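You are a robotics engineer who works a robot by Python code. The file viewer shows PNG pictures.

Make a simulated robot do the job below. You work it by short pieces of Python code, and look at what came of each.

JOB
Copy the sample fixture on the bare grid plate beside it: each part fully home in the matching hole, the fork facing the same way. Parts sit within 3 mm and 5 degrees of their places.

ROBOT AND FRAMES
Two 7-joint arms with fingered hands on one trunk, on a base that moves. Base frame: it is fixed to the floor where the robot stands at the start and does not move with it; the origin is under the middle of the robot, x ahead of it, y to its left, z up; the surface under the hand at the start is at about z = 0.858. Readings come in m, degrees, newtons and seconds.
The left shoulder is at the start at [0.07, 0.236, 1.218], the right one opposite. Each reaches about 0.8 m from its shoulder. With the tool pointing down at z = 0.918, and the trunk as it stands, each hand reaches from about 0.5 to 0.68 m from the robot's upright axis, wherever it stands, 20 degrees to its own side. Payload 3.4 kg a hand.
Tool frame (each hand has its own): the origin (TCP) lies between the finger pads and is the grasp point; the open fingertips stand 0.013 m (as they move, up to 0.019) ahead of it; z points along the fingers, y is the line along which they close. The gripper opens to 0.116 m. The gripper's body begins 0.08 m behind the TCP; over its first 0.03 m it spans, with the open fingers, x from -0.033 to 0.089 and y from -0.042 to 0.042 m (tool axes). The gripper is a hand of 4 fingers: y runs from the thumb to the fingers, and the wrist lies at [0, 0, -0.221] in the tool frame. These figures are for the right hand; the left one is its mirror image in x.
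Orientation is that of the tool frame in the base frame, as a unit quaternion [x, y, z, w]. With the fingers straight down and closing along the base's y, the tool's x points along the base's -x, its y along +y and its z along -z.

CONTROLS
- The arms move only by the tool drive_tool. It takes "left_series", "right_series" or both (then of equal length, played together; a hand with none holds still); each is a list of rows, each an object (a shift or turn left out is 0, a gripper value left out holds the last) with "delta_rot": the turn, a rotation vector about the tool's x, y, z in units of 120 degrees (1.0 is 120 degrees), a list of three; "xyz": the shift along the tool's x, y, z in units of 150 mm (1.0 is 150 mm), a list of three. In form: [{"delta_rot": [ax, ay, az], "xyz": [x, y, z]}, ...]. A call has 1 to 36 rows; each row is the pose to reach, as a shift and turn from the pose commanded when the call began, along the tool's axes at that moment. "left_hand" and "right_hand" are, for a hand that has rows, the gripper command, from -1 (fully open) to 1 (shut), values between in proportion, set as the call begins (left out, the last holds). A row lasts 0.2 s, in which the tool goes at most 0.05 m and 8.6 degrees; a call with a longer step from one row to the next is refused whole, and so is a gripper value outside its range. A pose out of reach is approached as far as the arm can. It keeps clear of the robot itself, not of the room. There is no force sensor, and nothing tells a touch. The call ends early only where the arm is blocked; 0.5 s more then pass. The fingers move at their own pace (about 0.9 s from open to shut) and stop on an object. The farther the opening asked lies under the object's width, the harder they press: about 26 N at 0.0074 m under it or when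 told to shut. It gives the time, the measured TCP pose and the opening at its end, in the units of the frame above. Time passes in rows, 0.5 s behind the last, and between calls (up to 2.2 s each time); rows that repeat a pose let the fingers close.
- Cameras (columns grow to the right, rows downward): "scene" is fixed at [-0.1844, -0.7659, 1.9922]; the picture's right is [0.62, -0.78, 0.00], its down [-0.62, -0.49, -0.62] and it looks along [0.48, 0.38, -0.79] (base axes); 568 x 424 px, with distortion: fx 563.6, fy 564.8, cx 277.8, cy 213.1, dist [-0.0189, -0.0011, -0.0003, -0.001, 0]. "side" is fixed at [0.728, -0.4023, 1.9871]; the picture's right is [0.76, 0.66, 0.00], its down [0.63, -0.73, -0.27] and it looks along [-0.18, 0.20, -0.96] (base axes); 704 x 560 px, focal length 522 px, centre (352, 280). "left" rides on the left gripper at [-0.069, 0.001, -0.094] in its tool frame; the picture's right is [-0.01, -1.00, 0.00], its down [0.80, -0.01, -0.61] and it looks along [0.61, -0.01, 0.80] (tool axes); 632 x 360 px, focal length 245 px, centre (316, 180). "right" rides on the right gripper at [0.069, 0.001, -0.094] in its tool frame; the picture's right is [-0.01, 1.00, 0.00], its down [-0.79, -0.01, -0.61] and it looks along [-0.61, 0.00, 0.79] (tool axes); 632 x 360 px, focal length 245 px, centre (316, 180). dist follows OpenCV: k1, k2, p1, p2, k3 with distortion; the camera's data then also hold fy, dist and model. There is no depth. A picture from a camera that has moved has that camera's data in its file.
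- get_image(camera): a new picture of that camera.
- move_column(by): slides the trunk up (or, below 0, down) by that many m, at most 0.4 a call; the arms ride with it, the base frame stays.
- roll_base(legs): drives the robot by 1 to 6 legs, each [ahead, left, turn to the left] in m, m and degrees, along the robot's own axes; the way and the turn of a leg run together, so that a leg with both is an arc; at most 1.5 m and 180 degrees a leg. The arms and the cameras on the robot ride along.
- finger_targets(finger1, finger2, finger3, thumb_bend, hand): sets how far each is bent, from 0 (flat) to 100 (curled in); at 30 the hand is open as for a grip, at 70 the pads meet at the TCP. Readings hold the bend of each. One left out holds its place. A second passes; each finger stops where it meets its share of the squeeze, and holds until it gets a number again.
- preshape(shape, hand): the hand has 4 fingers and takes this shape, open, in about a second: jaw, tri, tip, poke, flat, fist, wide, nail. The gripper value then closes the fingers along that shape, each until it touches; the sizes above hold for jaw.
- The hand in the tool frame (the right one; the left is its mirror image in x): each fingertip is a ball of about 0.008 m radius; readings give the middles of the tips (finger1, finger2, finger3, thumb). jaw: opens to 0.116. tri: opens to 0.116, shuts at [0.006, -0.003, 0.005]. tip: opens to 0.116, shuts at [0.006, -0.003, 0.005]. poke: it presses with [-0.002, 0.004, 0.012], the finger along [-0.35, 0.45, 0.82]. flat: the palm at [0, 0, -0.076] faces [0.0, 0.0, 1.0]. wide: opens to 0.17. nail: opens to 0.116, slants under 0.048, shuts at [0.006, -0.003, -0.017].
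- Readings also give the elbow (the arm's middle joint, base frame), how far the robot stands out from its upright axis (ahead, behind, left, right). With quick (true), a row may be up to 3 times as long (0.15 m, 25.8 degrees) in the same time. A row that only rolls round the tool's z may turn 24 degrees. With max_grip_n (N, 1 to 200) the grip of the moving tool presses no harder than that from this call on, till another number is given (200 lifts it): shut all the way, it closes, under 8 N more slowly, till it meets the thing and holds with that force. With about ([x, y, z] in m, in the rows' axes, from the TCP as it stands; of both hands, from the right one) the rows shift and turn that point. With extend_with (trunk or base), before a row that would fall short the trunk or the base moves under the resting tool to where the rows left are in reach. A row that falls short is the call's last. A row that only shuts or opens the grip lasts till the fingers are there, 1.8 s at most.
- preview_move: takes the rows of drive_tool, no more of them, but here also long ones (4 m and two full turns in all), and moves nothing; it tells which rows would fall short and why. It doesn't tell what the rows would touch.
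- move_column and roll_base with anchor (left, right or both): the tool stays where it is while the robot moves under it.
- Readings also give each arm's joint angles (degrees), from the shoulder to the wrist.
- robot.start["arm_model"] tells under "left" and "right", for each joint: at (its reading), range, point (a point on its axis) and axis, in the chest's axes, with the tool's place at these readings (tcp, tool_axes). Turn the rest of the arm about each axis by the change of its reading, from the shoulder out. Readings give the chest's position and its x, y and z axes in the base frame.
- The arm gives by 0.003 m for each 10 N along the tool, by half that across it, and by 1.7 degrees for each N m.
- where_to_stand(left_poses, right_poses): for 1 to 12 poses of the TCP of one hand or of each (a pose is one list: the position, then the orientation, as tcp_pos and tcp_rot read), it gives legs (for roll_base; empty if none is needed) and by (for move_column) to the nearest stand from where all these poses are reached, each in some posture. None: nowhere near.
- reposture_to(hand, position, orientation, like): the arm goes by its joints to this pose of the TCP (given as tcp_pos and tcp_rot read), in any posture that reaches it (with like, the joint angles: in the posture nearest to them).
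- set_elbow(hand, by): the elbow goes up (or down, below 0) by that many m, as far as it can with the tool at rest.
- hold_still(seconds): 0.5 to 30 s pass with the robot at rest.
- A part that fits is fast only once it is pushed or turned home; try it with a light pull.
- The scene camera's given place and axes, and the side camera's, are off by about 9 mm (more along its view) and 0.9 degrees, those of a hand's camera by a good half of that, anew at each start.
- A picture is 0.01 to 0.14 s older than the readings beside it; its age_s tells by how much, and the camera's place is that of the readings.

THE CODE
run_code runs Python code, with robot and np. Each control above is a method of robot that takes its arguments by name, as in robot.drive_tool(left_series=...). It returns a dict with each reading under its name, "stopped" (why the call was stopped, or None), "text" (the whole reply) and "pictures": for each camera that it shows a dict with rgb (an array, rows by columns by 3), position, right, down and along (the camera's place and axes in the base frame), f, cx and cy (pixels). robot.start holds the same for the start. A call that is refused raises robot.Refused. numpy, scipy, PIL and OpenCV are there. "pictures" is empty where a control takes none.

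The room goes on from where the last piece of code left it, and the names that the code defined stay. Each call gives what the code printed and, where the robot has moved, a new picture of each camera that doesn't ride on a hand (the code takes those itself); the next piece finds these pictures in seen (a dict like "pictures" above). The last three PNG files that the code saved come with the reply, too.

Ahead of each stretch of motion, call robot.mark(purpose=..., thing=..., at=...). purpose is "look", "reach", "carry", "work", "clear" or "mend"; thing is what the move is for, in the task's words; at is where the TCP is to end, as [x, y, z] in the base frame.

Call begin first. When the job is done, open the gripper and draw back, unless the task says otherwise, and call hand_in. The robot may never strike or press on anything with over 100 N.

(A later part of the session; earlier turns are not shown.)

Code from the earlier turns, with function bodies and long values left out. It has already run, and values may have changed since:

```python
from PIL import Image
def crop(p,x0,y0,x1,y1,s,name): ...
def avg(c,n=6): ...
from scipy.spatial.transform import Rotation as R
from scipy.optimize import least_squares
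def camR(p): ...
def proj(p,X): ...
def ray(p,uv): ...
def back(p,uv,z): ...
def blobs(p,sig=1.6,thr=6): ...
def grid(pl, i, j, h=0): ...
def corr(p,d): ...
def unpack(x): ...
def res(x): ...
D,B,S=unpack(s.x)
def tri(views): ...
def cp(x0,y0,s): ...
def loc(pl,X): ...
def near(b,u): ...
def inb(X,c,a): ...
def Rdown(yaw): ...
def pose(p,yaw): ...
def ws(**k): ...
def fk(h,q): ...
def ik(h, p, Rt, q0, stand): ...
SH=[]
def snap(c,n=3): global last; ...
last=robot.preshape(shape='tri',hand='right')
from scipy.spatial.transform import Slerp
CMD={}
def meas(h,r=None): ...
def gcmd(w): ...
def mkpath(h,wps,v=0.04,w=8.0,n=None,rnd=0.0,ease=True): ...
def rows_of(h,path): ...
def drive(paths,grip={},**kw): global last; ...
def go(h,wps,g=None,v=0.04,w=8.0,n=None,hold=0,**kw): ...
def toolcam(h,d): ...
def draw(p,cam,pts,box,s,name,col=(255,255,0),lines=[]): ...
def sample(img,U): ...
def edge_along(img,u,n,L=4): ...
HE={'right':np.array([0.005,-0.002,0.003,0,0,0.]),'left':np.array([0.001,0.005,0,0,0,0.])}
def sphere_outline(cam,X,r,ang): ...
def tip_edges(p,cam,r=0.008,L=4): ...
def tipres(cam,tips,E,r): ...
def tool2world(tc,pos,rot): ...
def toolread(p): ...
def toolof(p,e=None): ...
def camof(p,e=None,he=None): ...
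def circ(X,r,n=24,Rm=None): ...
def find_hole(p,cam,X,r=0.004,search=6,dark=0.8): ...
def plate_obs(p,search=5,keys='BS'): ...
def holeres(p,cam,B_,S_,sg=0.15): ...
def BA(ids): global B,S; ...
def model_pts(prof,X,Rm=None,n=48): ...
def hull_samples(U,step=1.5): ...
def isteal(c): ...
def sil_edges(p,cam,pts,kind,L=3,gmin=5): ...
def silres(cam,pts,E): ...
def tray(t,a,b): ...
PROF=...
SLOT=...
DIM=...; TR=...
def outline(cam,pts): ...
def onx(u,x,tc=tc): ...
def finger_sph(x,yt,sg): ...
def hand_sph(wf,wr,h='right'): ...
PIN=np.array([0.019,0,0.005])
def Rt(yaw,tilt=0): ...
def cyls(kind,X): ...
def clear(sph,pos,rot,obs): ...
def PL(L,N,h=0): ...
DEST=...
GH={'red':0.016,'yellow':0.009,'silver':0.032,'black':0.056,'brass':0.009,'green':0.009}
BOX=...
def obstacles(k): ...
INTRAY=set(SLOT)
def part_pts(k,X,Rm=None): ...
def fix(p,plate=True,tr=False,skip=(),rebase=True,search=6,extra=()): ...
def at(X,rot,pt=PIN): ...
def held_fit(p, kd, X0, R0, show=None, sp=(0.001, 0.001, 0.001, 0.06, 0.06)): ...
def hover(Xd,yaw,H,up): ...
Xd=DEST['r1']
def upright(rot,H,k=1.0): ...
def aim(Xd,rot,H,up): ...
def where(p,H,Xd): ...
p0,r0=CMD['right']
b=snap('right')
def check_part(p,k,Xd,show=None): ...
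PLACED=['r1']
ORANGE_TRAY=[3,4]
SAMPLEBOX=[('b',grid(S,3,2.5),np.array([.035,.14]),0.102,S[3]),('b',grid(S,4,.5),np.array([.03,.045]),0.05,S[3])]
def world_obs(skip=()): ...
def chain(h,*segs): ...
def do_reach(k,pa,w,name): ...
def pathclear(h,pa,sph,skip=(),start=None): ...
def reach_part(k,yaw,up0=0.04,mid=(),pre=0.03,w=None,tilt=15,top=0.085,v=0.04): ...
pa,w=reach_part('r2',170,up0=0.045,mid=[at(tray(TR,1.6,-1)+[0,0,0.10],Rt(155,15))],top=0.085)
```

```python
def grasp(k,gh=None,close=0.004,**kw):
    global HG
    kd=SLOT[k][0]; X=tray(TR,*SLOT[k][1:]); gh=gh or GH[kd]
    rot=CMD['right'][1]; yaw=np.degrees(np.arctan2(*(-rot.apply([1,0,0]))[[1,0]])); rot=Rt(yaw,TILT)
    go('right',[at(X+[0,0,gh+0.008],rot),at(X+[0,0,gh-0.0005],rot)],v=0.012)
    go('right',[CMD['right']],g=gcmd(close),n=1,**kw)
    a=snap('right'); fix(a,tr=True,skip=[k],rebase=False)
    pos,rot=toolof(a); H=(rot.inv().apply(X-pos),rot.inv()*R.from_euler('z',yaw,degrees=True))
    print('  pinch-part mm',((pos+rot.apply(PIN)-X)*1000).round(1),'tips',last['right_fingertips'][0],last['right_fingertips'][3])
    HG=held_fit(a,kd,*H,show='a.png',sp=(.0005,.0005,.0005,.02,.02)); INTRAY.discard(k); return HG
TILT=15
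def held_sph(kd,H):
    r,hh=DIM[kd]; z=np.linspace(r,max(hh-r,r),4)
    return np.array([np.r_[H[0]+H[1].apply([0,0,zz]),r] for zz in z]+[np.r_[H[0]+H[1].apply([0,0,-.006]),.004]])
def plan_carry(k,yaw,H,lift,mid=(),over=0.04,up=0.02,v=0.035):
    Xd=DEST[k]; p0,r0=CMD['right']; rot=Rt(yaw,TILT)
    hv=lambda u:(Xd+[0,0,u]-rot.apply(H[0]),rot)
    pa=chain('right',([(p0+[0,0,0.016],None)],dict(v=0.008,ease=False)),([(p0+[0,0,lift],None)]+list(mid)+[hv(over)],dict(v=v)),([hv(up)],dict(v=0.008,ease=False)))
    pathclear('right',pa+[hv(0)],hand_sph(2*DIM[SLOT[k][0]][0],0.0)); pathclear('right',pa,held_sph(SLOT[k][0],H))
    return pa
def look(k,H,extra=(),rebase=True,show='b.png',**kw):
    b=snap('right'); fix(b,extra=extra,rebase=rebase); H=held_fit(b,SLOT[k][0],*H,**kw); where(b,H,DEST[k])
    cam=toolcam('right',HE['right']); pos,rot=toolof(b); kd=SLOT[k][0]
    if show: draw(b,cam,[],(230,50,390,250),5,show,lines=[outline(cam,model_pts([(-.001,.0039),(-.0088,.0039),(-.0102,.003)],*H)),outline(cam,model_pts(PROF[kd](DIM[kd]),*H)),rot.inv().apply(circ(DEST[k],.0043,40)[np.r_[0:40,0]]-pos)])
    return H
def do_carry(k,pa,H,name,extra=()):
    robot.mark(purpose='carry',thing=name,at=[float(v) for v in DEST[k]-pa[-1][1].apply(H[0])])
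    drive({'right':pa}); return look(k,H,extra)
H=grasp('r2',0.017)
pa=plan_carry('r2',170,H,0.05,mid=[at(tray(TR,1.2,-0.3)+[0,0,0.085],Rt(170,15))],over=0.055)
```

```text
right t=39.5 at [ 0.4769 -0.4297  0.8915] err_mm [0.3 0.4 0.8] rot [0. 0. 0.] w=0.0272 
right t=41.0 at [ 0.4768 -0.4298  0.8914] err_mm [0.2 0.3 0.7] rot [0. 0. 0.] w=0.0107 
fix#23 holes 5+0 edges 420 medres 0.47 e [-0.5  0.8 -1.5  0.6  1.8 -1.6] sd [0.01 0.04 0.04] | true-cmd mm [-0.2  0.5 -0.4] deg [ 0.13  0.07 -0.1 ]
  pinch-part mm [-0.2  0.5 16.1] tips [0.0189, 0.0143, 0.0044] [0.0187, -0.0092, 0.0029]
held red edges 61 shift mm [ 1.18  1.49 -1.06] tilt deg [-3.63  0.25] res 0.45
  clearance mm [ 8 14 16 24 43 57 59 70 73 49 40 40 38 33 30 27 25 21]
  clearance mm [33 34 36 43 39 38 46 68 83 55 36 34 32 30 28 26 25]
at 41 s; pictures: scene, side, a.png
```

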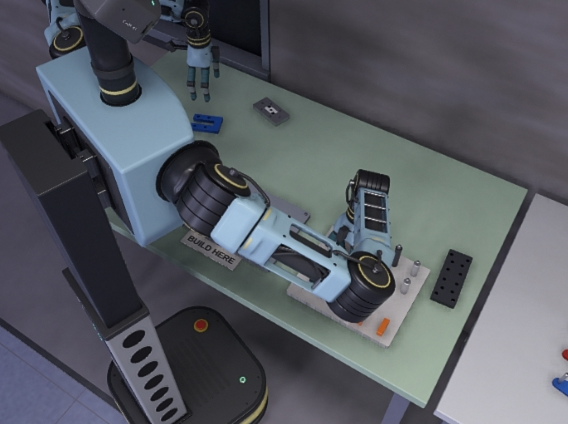

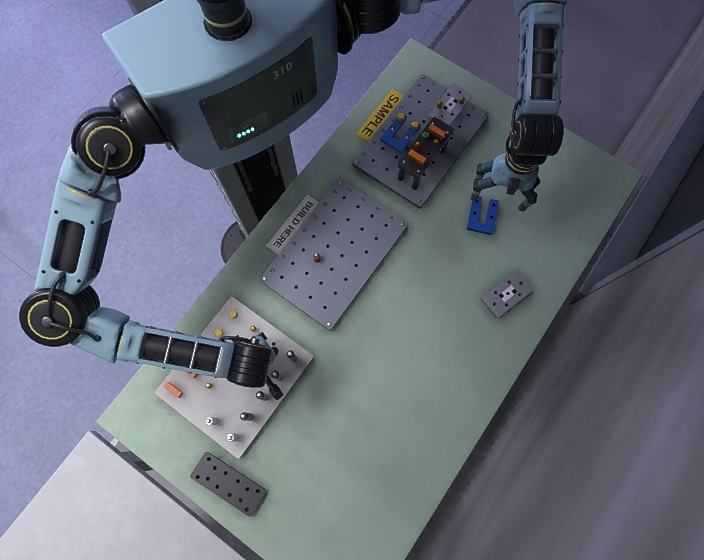

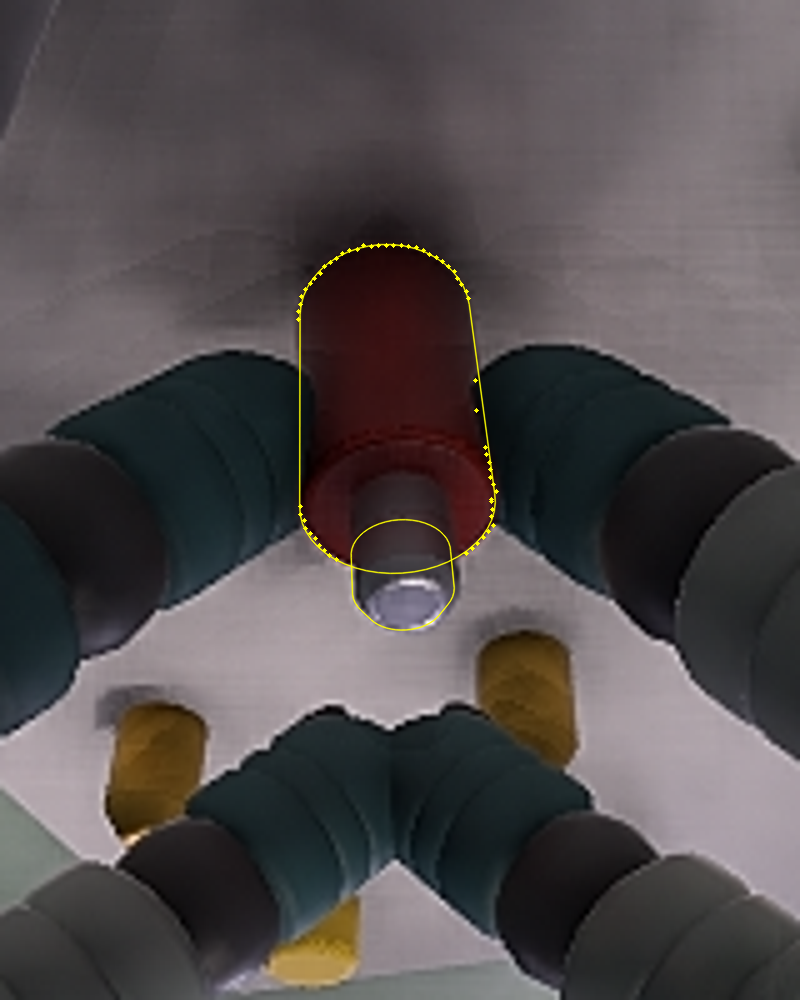

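```python
H=do_carry('r2',pa,H,'red post'); print(last['right_fingertips'])
```

```text
right t=45.1 at [ 0.3748 -0.1782  0.9108] err_mm [0.4 0.1 0.1] rot [-0.  -0.   0.3] w=0.0102 
fix#24 holes 10+0 edges 0 medres 0.47 e [-0.8  0.6 -0.8  0.1  0.   0.3] sd [0.08 0.06 0.08] | true-cmd mm [-1.1  0.7 -0.8] deg [ 0.03 -0.03  0.23]
held red edges 75 shift mm [ 0.27 -0.5  -0.17] tilt deg [2.02 0.68] res 0.38
  base-dest mm [-1.11  0.73 19.02] peg xy [-0.93  0.91] axis deg [-1.29 -1.32]
[[0.0195, 0.0143, 0.0046], [-0.0187, 0.0062, 0.002], [-0.0188, -0.0038, 0.0014], [0.0175, -0.0109, 0.0038]]
at 45 s; pictures: scene, side, b.png
```

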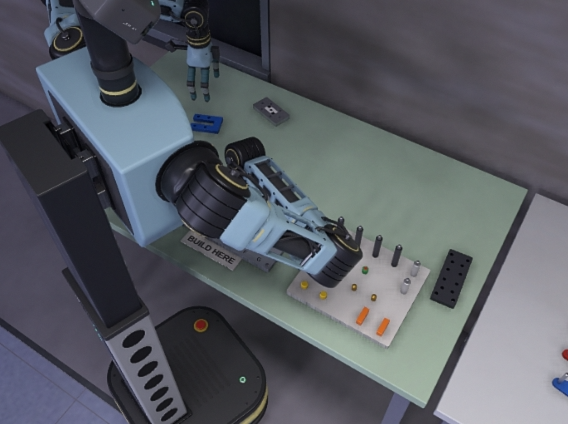

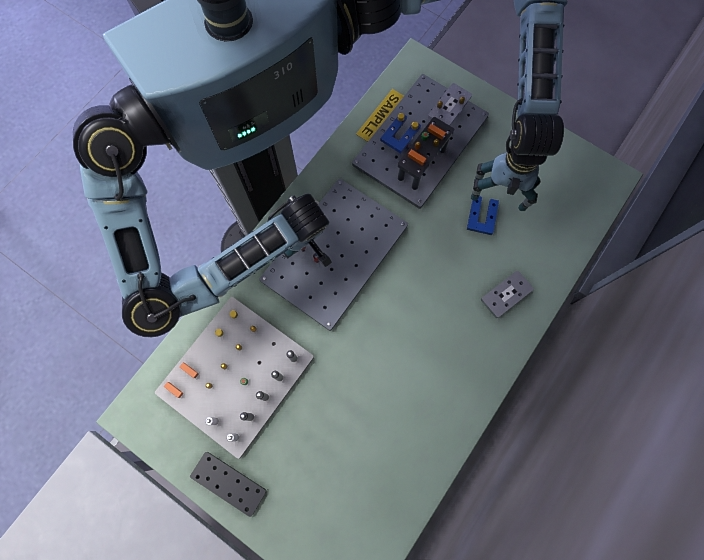

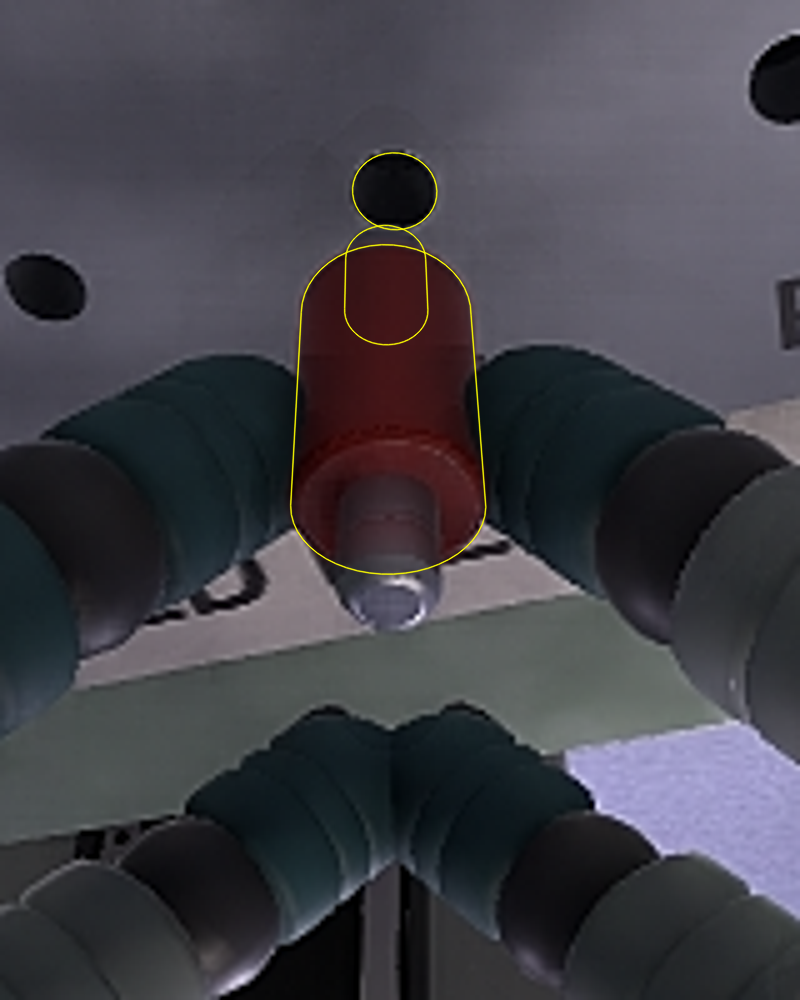

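```python
def insert(k,H,name,extra=(),over=0.0025,kk=0.7):
    Xd=DEST[k]; rot=upright(CMD['right'][1],H,kk)
    robot.mark(purpose='work',thing=name,at=[float(v) for v in aim(Xd,rot,H,0)[0]])
    pa=chain('right',([aim(Xd,rot,H,0.0135)],dict(n=2)),([aim(Xd,rot,H,0.008)],dict(n=2)),([aim(Xd,rot,H,-over)],dict(n=3)))
    drive({'right':pa}); return look(k,H,extra,rebase=False,show='c.png')
def release(k,name,w=None,extra=(),show='a.png'):
    kd=SLOT[k][0]
    robot.mark(purpose='clear',thing=name,at=[float(v) for v in CMD['right'][0]+[0,0,0.04]])
    go('right',[CMD['right']],g=gcmd(w or 2*DIM[kd][0]+0.011),n=1)
    b=snap('right'); fix(b,extra=extra); check_part(b,k,DEST[k],show); PLACED.append(k)
H=insert('r2',H,'red post')
```

```text
right t=46.9 at [ 0.3764 -0.1775  0.8906] err_mm [1.6 0.5 2. ] rot [ 0.2 -0.1 -0.1] w=0.0106 
fix#25 holes 8+0 edges 0 medres 0.43 e [-1.   0.4 -0.4 -0.8 -0.4  0.3] sd [0.06 0.05 0.06] | true-cmd mm [-0.4  0.6  1.5] deg [ 0.22 -0.12 -0.06]
held red edges 66 shift mm [ 0.58 -0.03 -0.46] tilt deg [ 0.77 -0.36] res 0.4
  base-dest mm [-1.12  0.59 -1.45] peg xy [-1.12  0.58] axis deg [-0.02  0.08]
at 47 s; pictures: scene, side, c.png
```

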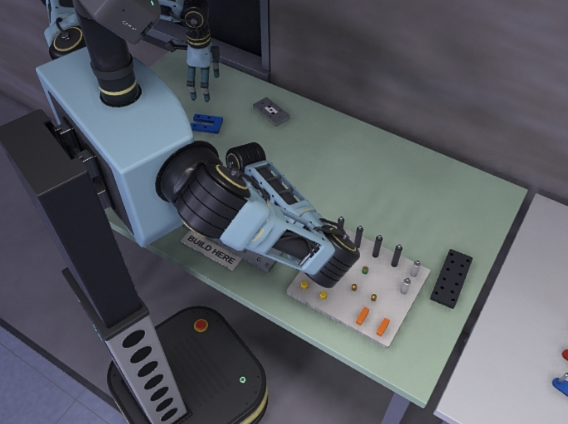

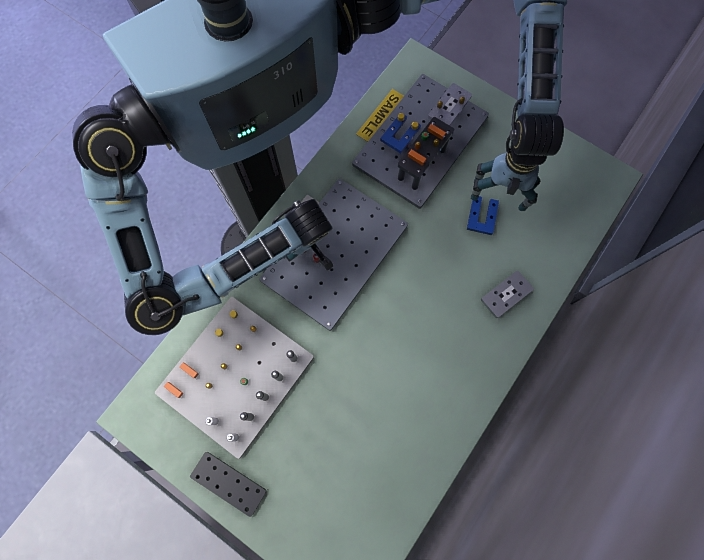

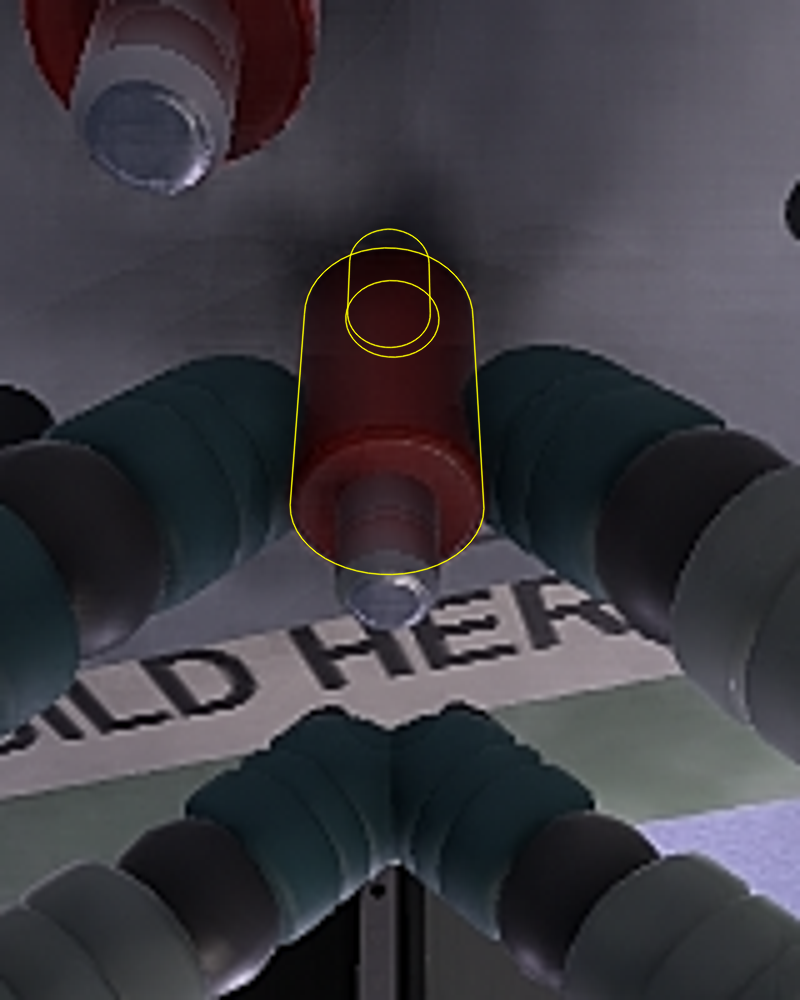

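```python
release('r2','red post')
BH={'fork':np.array([(0,20),(0,-20),(32,20),(32,-20)])/1000.,
    'grey':np.array([(40,0),(-40,0),(20,18),(-20,18),(20,-18),(-20,-18),(0,0)])/1000.,
    'blackb':np.array([(a,b*s_) for a,b in[(60,20),(-60,20),(40,12),(-40,12),(15,15),(-15,15)] for s_ in(1,-1)])/1000.}
def bholes(k,bp): return np.r_[bp[:3]]+R.from_euler('z',bp[3]).apply(np.c_[BH[k],np.zeros(len(BH[k]))])
BP={'fork':np.array([0.648,0.158,0.864,np.radians(117.4)]),'grey':np.array([0.804,0.044,0.864,np.radians(78.5)]),'blackb':np.array([0.615,-0.652,0.864,np.radians(10.5)])}
def fit_board(k,ids,zs=0.002,search=5,dark=0.85):
    for se in(search,2):
        O=[(camof(SH[i]),j,f[0],0.15 if SH[i]['cam'] in HE else 0.3) for i in ids for j,X in enumerate(bholes(k,BP[k])) for f in [find_hole(SH[i],camof(SH[i]),X,search=se if SH[i]['cam'] in HE else 2,dark=dark)] if f]
        s=least_squares(lambda x:np.r_[np.concatenate([(proj(c,bholes(k,x)[j])[0]-u)/w for c,j,u,w in O]),(x[2]-0.864)/zs],BP[k],x_scale=.001,loss='soft_l1'); BP[k]=s.x
    print(k,len(O),BP[k],np.degrees(BP[k][3]).round(2),np.median(np.abs(s.fun)).round(2))
fit_board('fork',[1,7,5]); fit_board('grey',[0,1,7]); fit_board('blackb',[0,1,4])
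def boxpts(bp,x0,x1,y0,y1,th=0.012):
    return bp[:3]+R.from_euler('z',bp[3]).apply(np.array([(x,y,z) for x in(x0,x1) for y in(y0,y1) for z in(0,-th)]))
def boxlines(pts): return [pts[[0,2,6,4,0]],pts[[1,3,7,5,1]]]
c=camof(SH[5]); im1=draw(SH[5],c,[],(0,0,100,100),7,None,lines=boxlines(boxpts(BP['fork'],-.04,.045,-.03,.03)))
c=camof(SH[7]); im2=draw(SH[7],c,[],(265,0,365,120),7*100/120,None,lines=boxlines(boxpts(BP['fork'],-.04,.045,-.03,.03))+[circ(X,.0042) for X in bholes('fork',BP['fork'])])
Image.fromarray(np.hstack([im1,im2[:700]])).save('b.png')
c=camof(SH[4]); draw(SH[4],c,[],(235,135,325,225),9,'c.png',lines=boxlines(boxpts(BP['blackb'],-.075,.075,-.03,.03)));
```

```text
right t=48.0 at [ 0.3764 -0.1771  0.8905] err_mm [1.6 0.9 1.9] rot [ 0.2 -0.1 -0.1] w=0.0279 
fix#26 holes 7+0 edges 0 medres 0.32 e [-1.   0.4 -0.5 -0.6 -0.8  0.6] sd [0.06 0.05 0.07] | true-cmd mm [-0.4  1.1  1.3] deg [ 0.26 -0.16 -0.04]
held red edges 77 shift mm [-0.26  0.44 -0.25] tilt deg [0.35 0.41] res 0.3
  base-dest mm [-0.37  0.54 -0.25] peg xy [-0.43  0.59] axis deg [ 0.41 -0.35]
fork 10 [0.6473 0.1592 0.861  2.0524] 117.6 0.57
grey 17 [0.8041 0.0452 0.8625 1.3663] 78.29 0.31
blackb 35 [ 0.6148 -0.6519  0.8623  0.1873] 10.73 0.39
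at 48 s; pictures: scene, side, a.png, b.png, c.png
```

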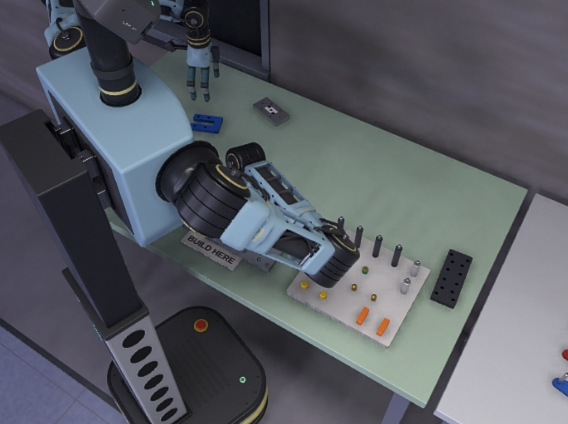

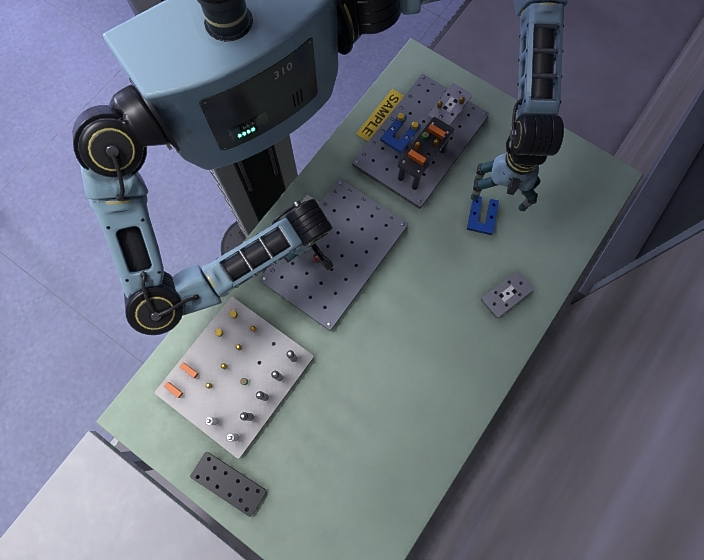

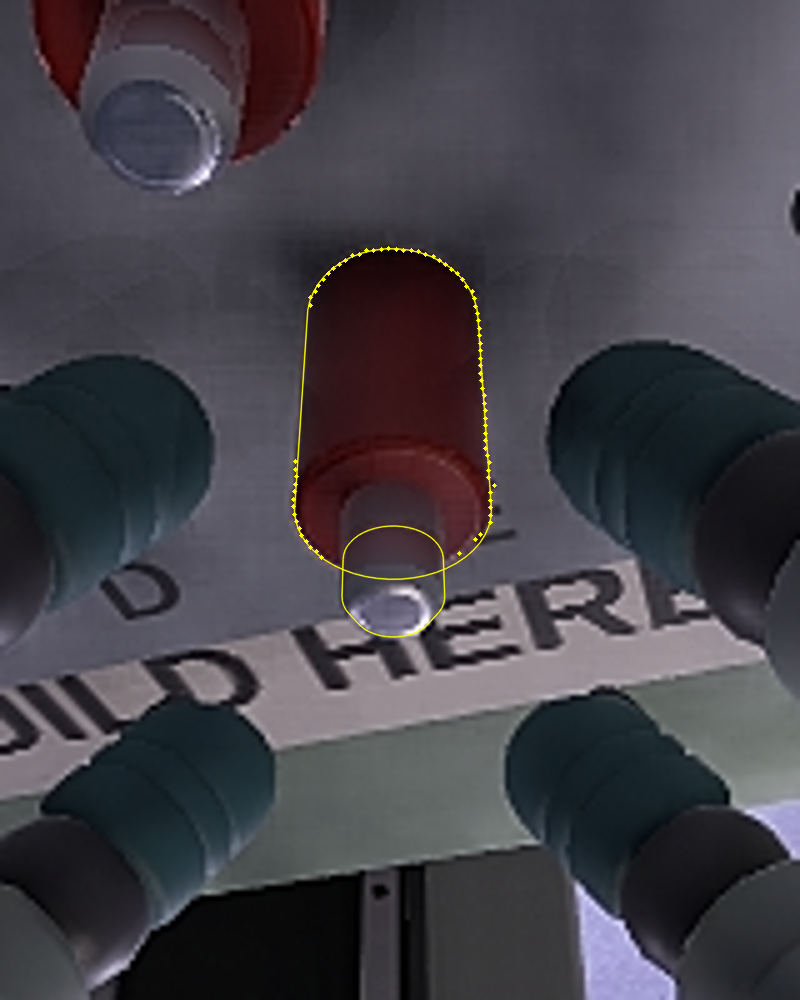

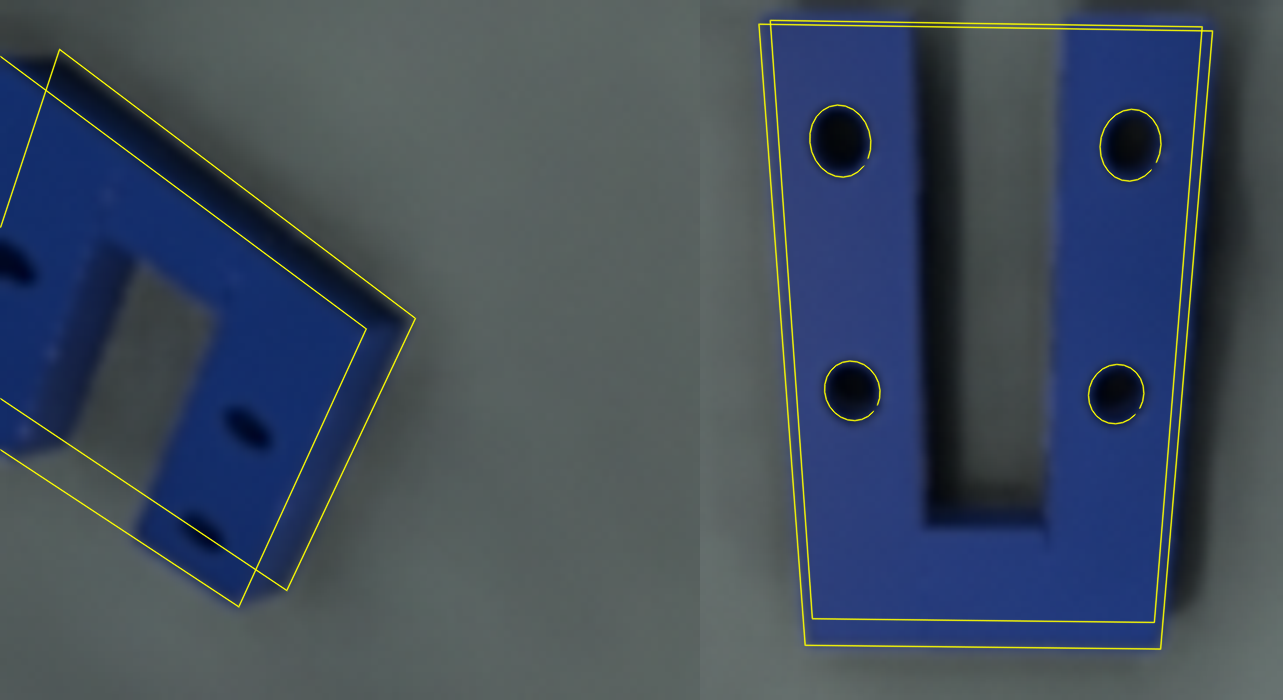

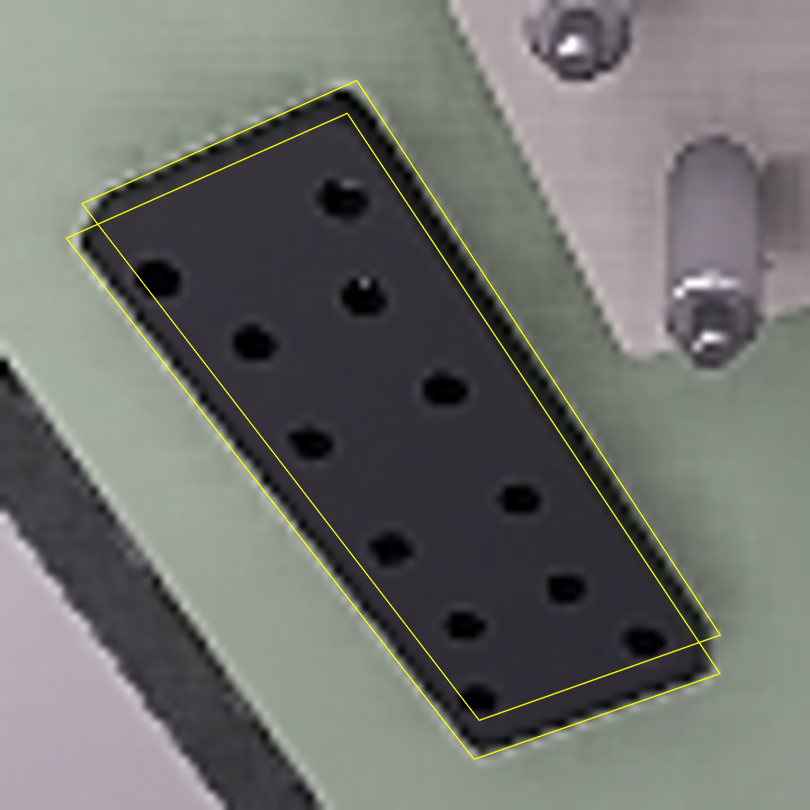

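```python
ZT=0.850
pr,w=reach_part('y1',170,up0=0.04,top=0.055,pre=0.03)
fy=np.degrees(BP['fork'][3]); GF=np.r_[BP['fork'][:2],ZT+0.0138]+R.from_euler('z',BP['fork'][3]).apply([0.0,0,0])
pl=mkpath('left',[(GF+[0,0,0.03],fy)],n=len(pr))
robot.mark(purpose='reach',thing='fork',at=[float(v) for v in GF])
drive({'right':pr,'left':pl},{'left':gcmd(0.076)})
a=snap('left'); 
def board_in_tool(p,k,Hb,search=6,dark=0.85,sp=(.002,.002,.002,.03,.03,.03),show=None):
    cam=toolcam(p['cam'],HE[p['cam']]); loc3=np.c_[BH[k],np.zeros(len(BH[k]))]; x=np.zeros(6)
    mp=lambda x:(Hb[0]+x[:3],R.from_rotvec(x[3:])*Hb[1])
    for se in(search,2):
        X,Rn=mp(x); cb=tool2world(cam,-Rn.inv().apply(X),Rn.inv())
        O=[(j,f[0]) for j,Xh in enumerate(loc3) for f in [find_hole(p,cb,Xh,search=se,dark=dark)] if f]
        def f(x):
            X,Rn=mp(x); return np.r_[np.concatenate([(proj(cam,X+Rn.apply(loc3[j]))[0]-u)/0.15 for j,u in O]),x/sp]
        s=least_squares(f,x,x_scale=.001,loss='soft_l1',f_scale=2); x=s.x
    print('board',k,'holes',[j for j,_ in O],'shift',(x[:3]*1000).round(2),'rot',np.degrees(x[3:]).round(2),'res',np.median(np.abs(s.fun[:-6])).round(2),np.abs(s.fun[:-6]).max().round(2))
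    X,Rn=mp(x)
    if show: draw(p,cam,[],(116,0,516,300),3,show,lines=[X+Rn.apply(circ(q,.0043,40)[np.r_[0:40,0]]) for q in loc3])
    return X,Rn
def Hof(k,pos,rot): return rot.inv().apply(BP[k][:3]-pos),rot.inv()*R.from_euler('z',BP[k][3])
Hb=board_in_tool(a,'fork',Hof('fork',*CMD['left']),show='a.png',sp=(.002,.002,.002,.004,.004,.01)); print(Hb[0],Hof('fork',*CMD['left'])[0])
print(last['left_fingertips'])
```

```text
clearance mm [ 3  6 11 13 20 49 67 56 40 33 27  9]
right t=50.8 at [ 0.3628 -0.3925  0.9143] err_mm [ 0.7 -1.1  1.1] rot [-0.3  0.4  0.1] w=0.0277 
left t=50.8 at [0.6454 0.1589 0.8939] err_mm [-1.9 -0.3  0.1] rot [-0.  -0.   0.1] w=0.0766 
board fork holes [0, 1, 2, 3] shift [ 0.02 -1.63 -0.78] rot [-0.01 -0.08  0.2 ] res 0.3 0.72
[ 0.     -0.0016  0.032 ] [ 0.     -0.      0.0328]
[[-0.0192, 0.0455, 0.005], [0.0188, 0.046, 0.0056], [0.0186, -0.0461, 0.0049], [-0.0184, -0.046, 0.0051]]
at 51 s; pictures: scene, side, a.png
```

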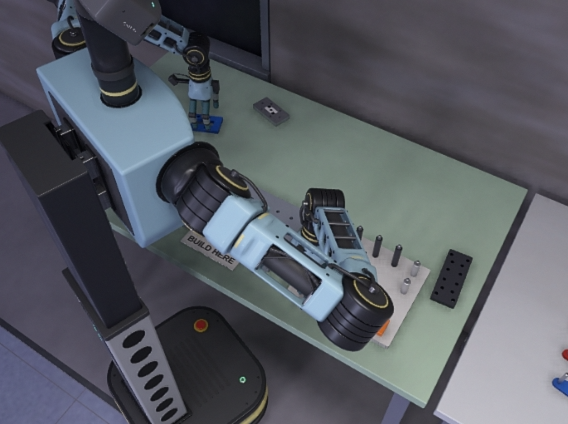

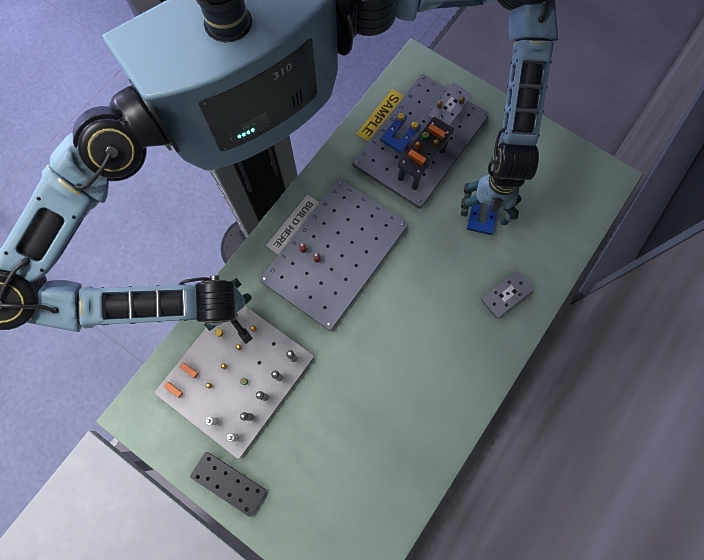

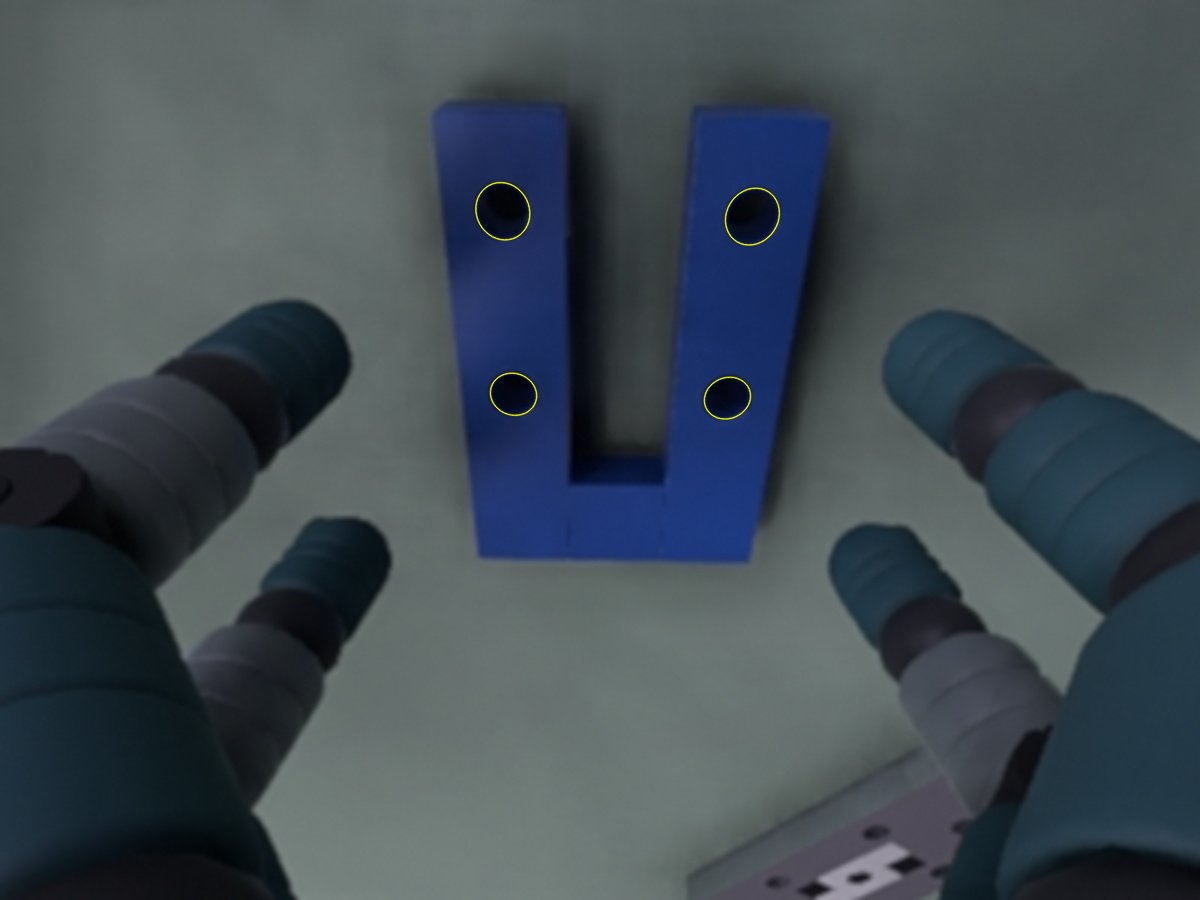

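```python
cam=toolcam('left',HE['left']); cb=tool2world(cam,-Hb[1].inv().apply(Hb[0]),Hb[1].inv())
q=back(cb,[(116+617/3-.5,485/3-.5)],0)[0]; v=ray(cb,[(116+617/3-.5,457/3-.5)])[0]; print(q,cb['position']+v*(q[0]-cb['position'][0])/v[0])
p0,r0=CMD['left']
go('left',[(p0+r0.apply([0,-0.0016,0.02]),None),(p0+r0.apply([0,-0.0016,0.0308]),None)],v=0.01)
go('left',[CMD['left']],g=gcmd(0.048),n=1)
a=snap('left'); HF=board_in_tool(a,'fork',(np.array([0,0,0.0015]),Hb[1]),show='a.png',search=10); print(HF[0],(HF[1]*Hb[1].inv()).as_rotvec(degrees=True),last['left_fingertips'])
```

```text
[-0.0198 -0.0001  0.    ] [-0.0198 -0.0003 -0.0109]
left t=52.3 at [0.6464 0.159  0.8629] err_mm [-2.4 -1.  -0.1] rot [-0.2  0.1  0.1] w=0.0766 
left t=53.8 at [0.6465 0.1592 0.8627] err_mm [-2.3 -0.8 -0.3] rot [-0.2  0.1  0.1] w=0.0537 
board fork holes [0, 1, 2, 3] shift [-0.09  0.23 -0.73] rot [ 0.6  -0.45 -1.  ] res 0.1 0.25
[-0.0001  0.0002  0.0008] [ 0.596  -0.4464 -1.0019] [[-0.0195, 0.0346, 0.005], [0.0195, 0.0352, 0.0051], [0.0194, -0.0353, 0.0039], [-0.0193, -0.034, 0.004]]
at 54 s; pictures: scene, side, a.png
```

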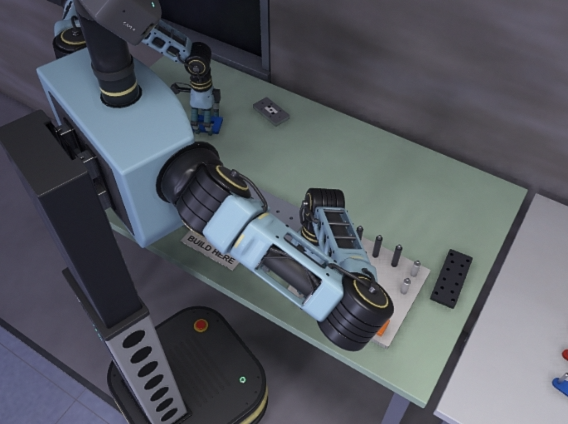

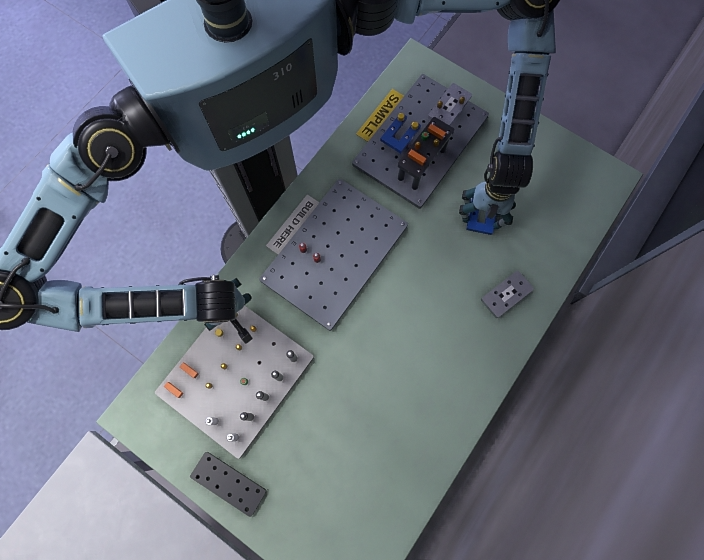

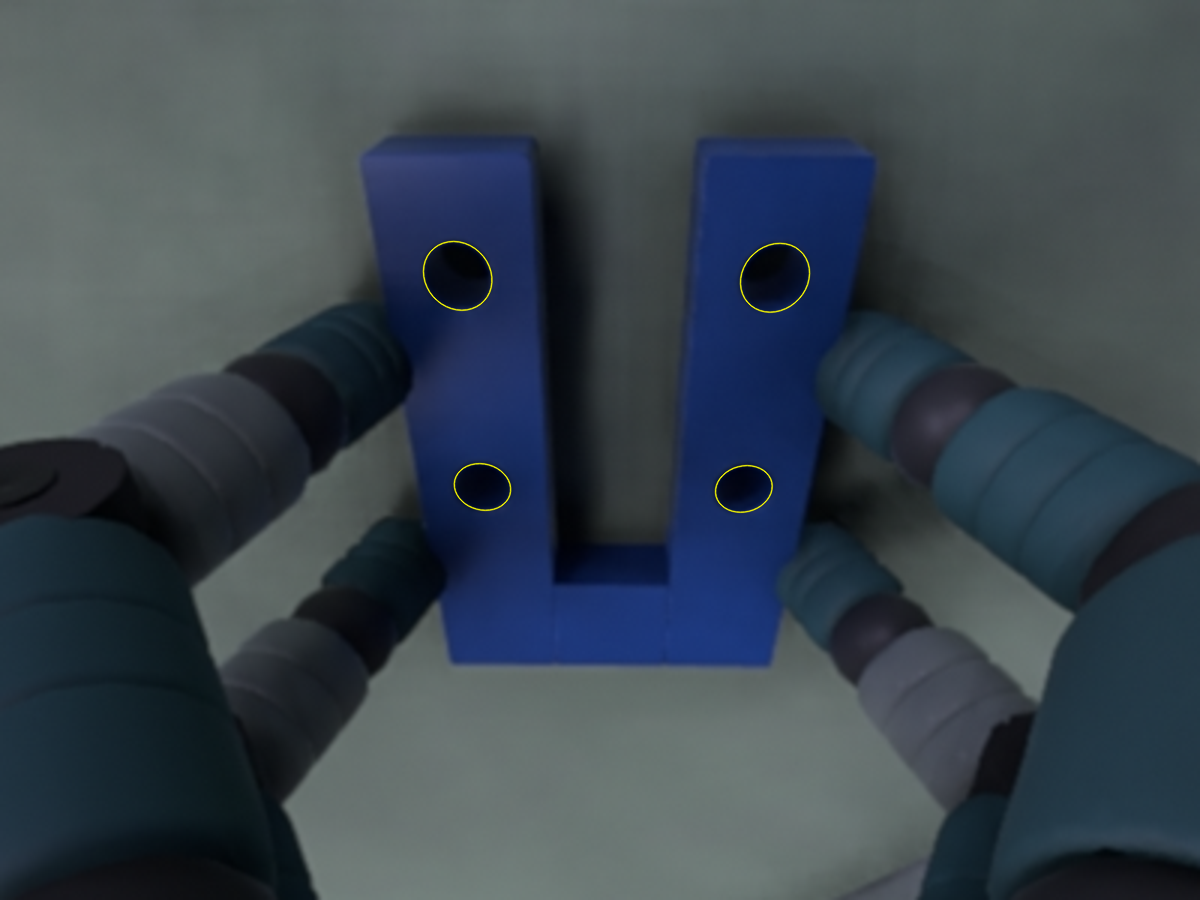

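```python
BT={'fork':(PL(160,20,37),R.from_euler('z',B[3]+np.pi/2)),'grey':(PL(40,80,57),R.from_euler('z',B[3]+np.pi/2)),'blackb':(PL(180,100,82),R.from_euler('z',B[3]+np.pi/2))}
def bpose(k,Hb,up):
    rot=BT[k][1]*Hb[1].inv(); return BT[k][0]+[0,0,up]-rot.apply(Hb[0]),rot
def bwhere(p,k,Hb):
    pos,rot=toolof(p); d=pos+rot.apply(Hb[0])-BT[k][0]
    print('  board-dest mm',(d*1000).round(2),'rot',((rot*Hb[1])*BT[k][1].inv()).as_rotvec(degrees=True).round(2))
p0,r0=CMD['left']
pa=chain('left',([(p0+[0,0,0.02],None)],dict(v=0.01,ease=False)),([(p0+[0,-0.03,0.06],None),((0.58,0.0,0.95),108),bpose('fork',HF,0.04)],dict(v=0.035)),([bpose('fork',HF,0.02)],dict(v=0.008,ease=False)))
pathclear('left',pa,hand_sph(0.06,0.06,'left'))
robot.mark(purpose='carry',thing='fork',at=[float(v) for v in bpose('fork',HF,0)[0]])
print(robot.preview_move(left_series=rows_of('left',pa))['text'])
drive({'left':pa})
a=snap('left'); fix(a); HF=board_in_tool(a,'fork',HF); bwhere(a,'fork',HF)
draw(a,camof(a),np.array([o[2] for o in a['holes']]),(0,0,632,360),2,'a.png',lines=[outline(camof(a),part_pts(k,DEST[k])) for k in('r1','r2')])
b=snap('right'); crop(b,0,0,632,360,2,'b.png')
```

```text
clearance mm [93 93 92 89 70 59 58 64 75 77 86 67 44 36 32 32 30 25 20]
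every row is in reach
left fingertips at the last pose, as now bent (base frame): [[0.373, -0.166, 0.918], [0.376, -0.203, 0.918], [0.446, -0.197, 0.918], [0.441, -0.16, 0.918]]
left t=58.9 at [ 0.408  -0.1816  0.9224] err_mm [-2.4 -1.4  0.8] rot [-0.   0.2  0.2] w=0.0537 
fix#29 holes 7+0 edges 0 medres 0.42 e [ 0.2 -0.9 -0.1 -0.2 -0.8  0.8] sd [0.13 0.1  0.2 ] | true-cmd mm [-2.5 -2.2  0.5] deg [-0.04  0.13  0.14]
board fork holes [0, 1, 2, 3] shift [ 0.32 -0.06  0.3 ] rot [ 0.32  0.01 -0.01] res 0.33 0.55
  board-dest mm [-2.46 -2.57 20.22] rot [-0.02 -0.19  0.15]
at 59 s; pictures: scene, side, a.png, b.png
```

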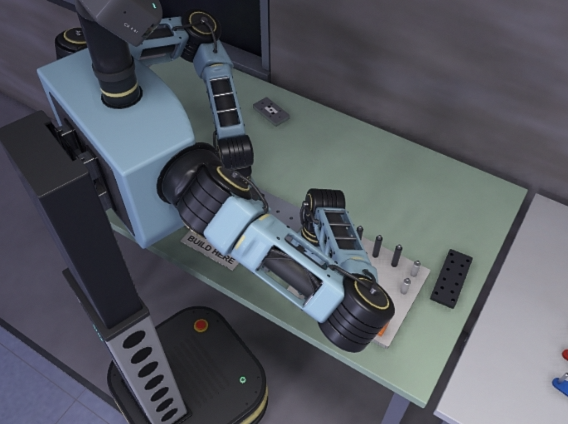

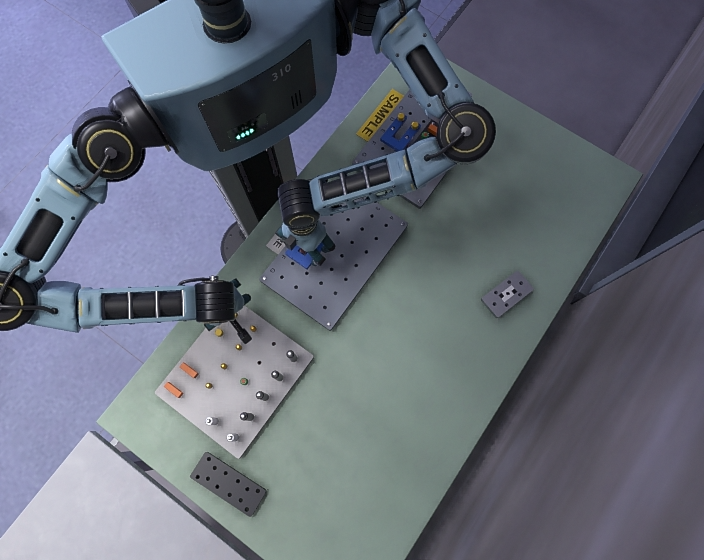

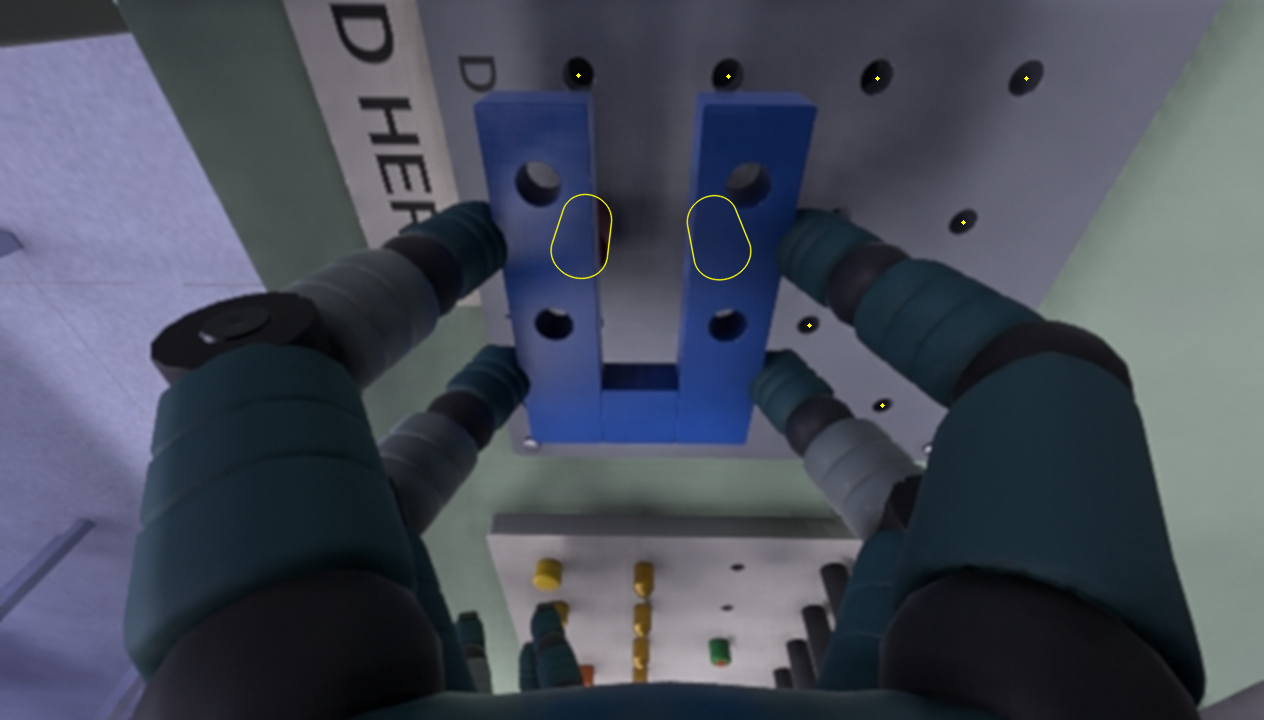

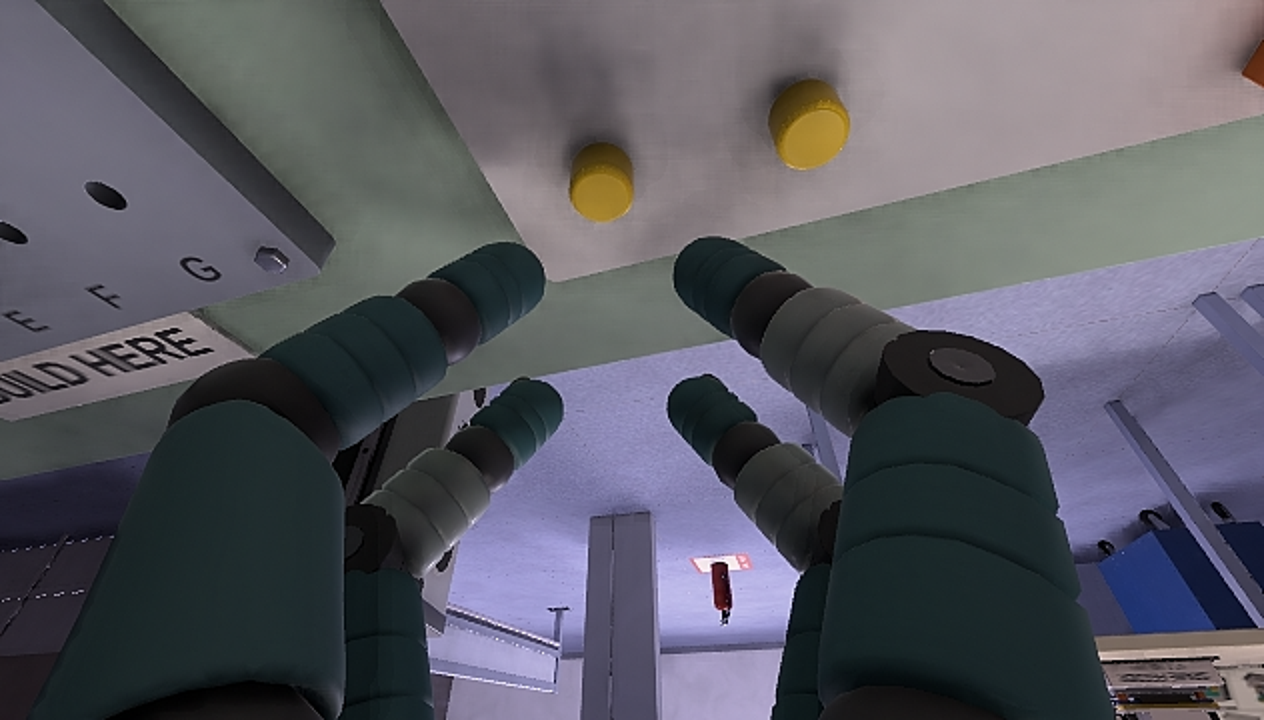

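```python
go('left',[bpose('fork',HF,0.016),bpose('fork',HF,0.0125)],v=0.004)
a=snap('left'); fix(a,rebase=False); HF=board_in_tool(a,'fork',HF); bwhere(a,'fork',HF); print(last['left_elbow'])
```

```text
left t=60.1 at [ 0.4112 -0.1796  0.9138] err_mm [ 0.9  0.3 -0.6] rot [-0.  -0.1  0.2] w=0.0537 
fix#31 holes 3+0 edges 0 medres 0.15 e [-0.6  0.1  0.1 -0.1 -0.2 -0.4] sd [0.18 0.15 0.32] | true-cmd mm [ 0.7  0.2 -0.1] deg [ 0.02 -0.17  0.09]
board fork holes [0, 1, 2, 3] shift [-0.05 -0.01 -0.01] rot [-0.29  0.27  0.17] res 0.21 0.31
  board-dest mm [ 0.74  0.26 12.46] rot [-0.27  0.1  -0.07]
[0.5669, 0.0693, 1.2346]
at 60 s; pictures: scene, side
```

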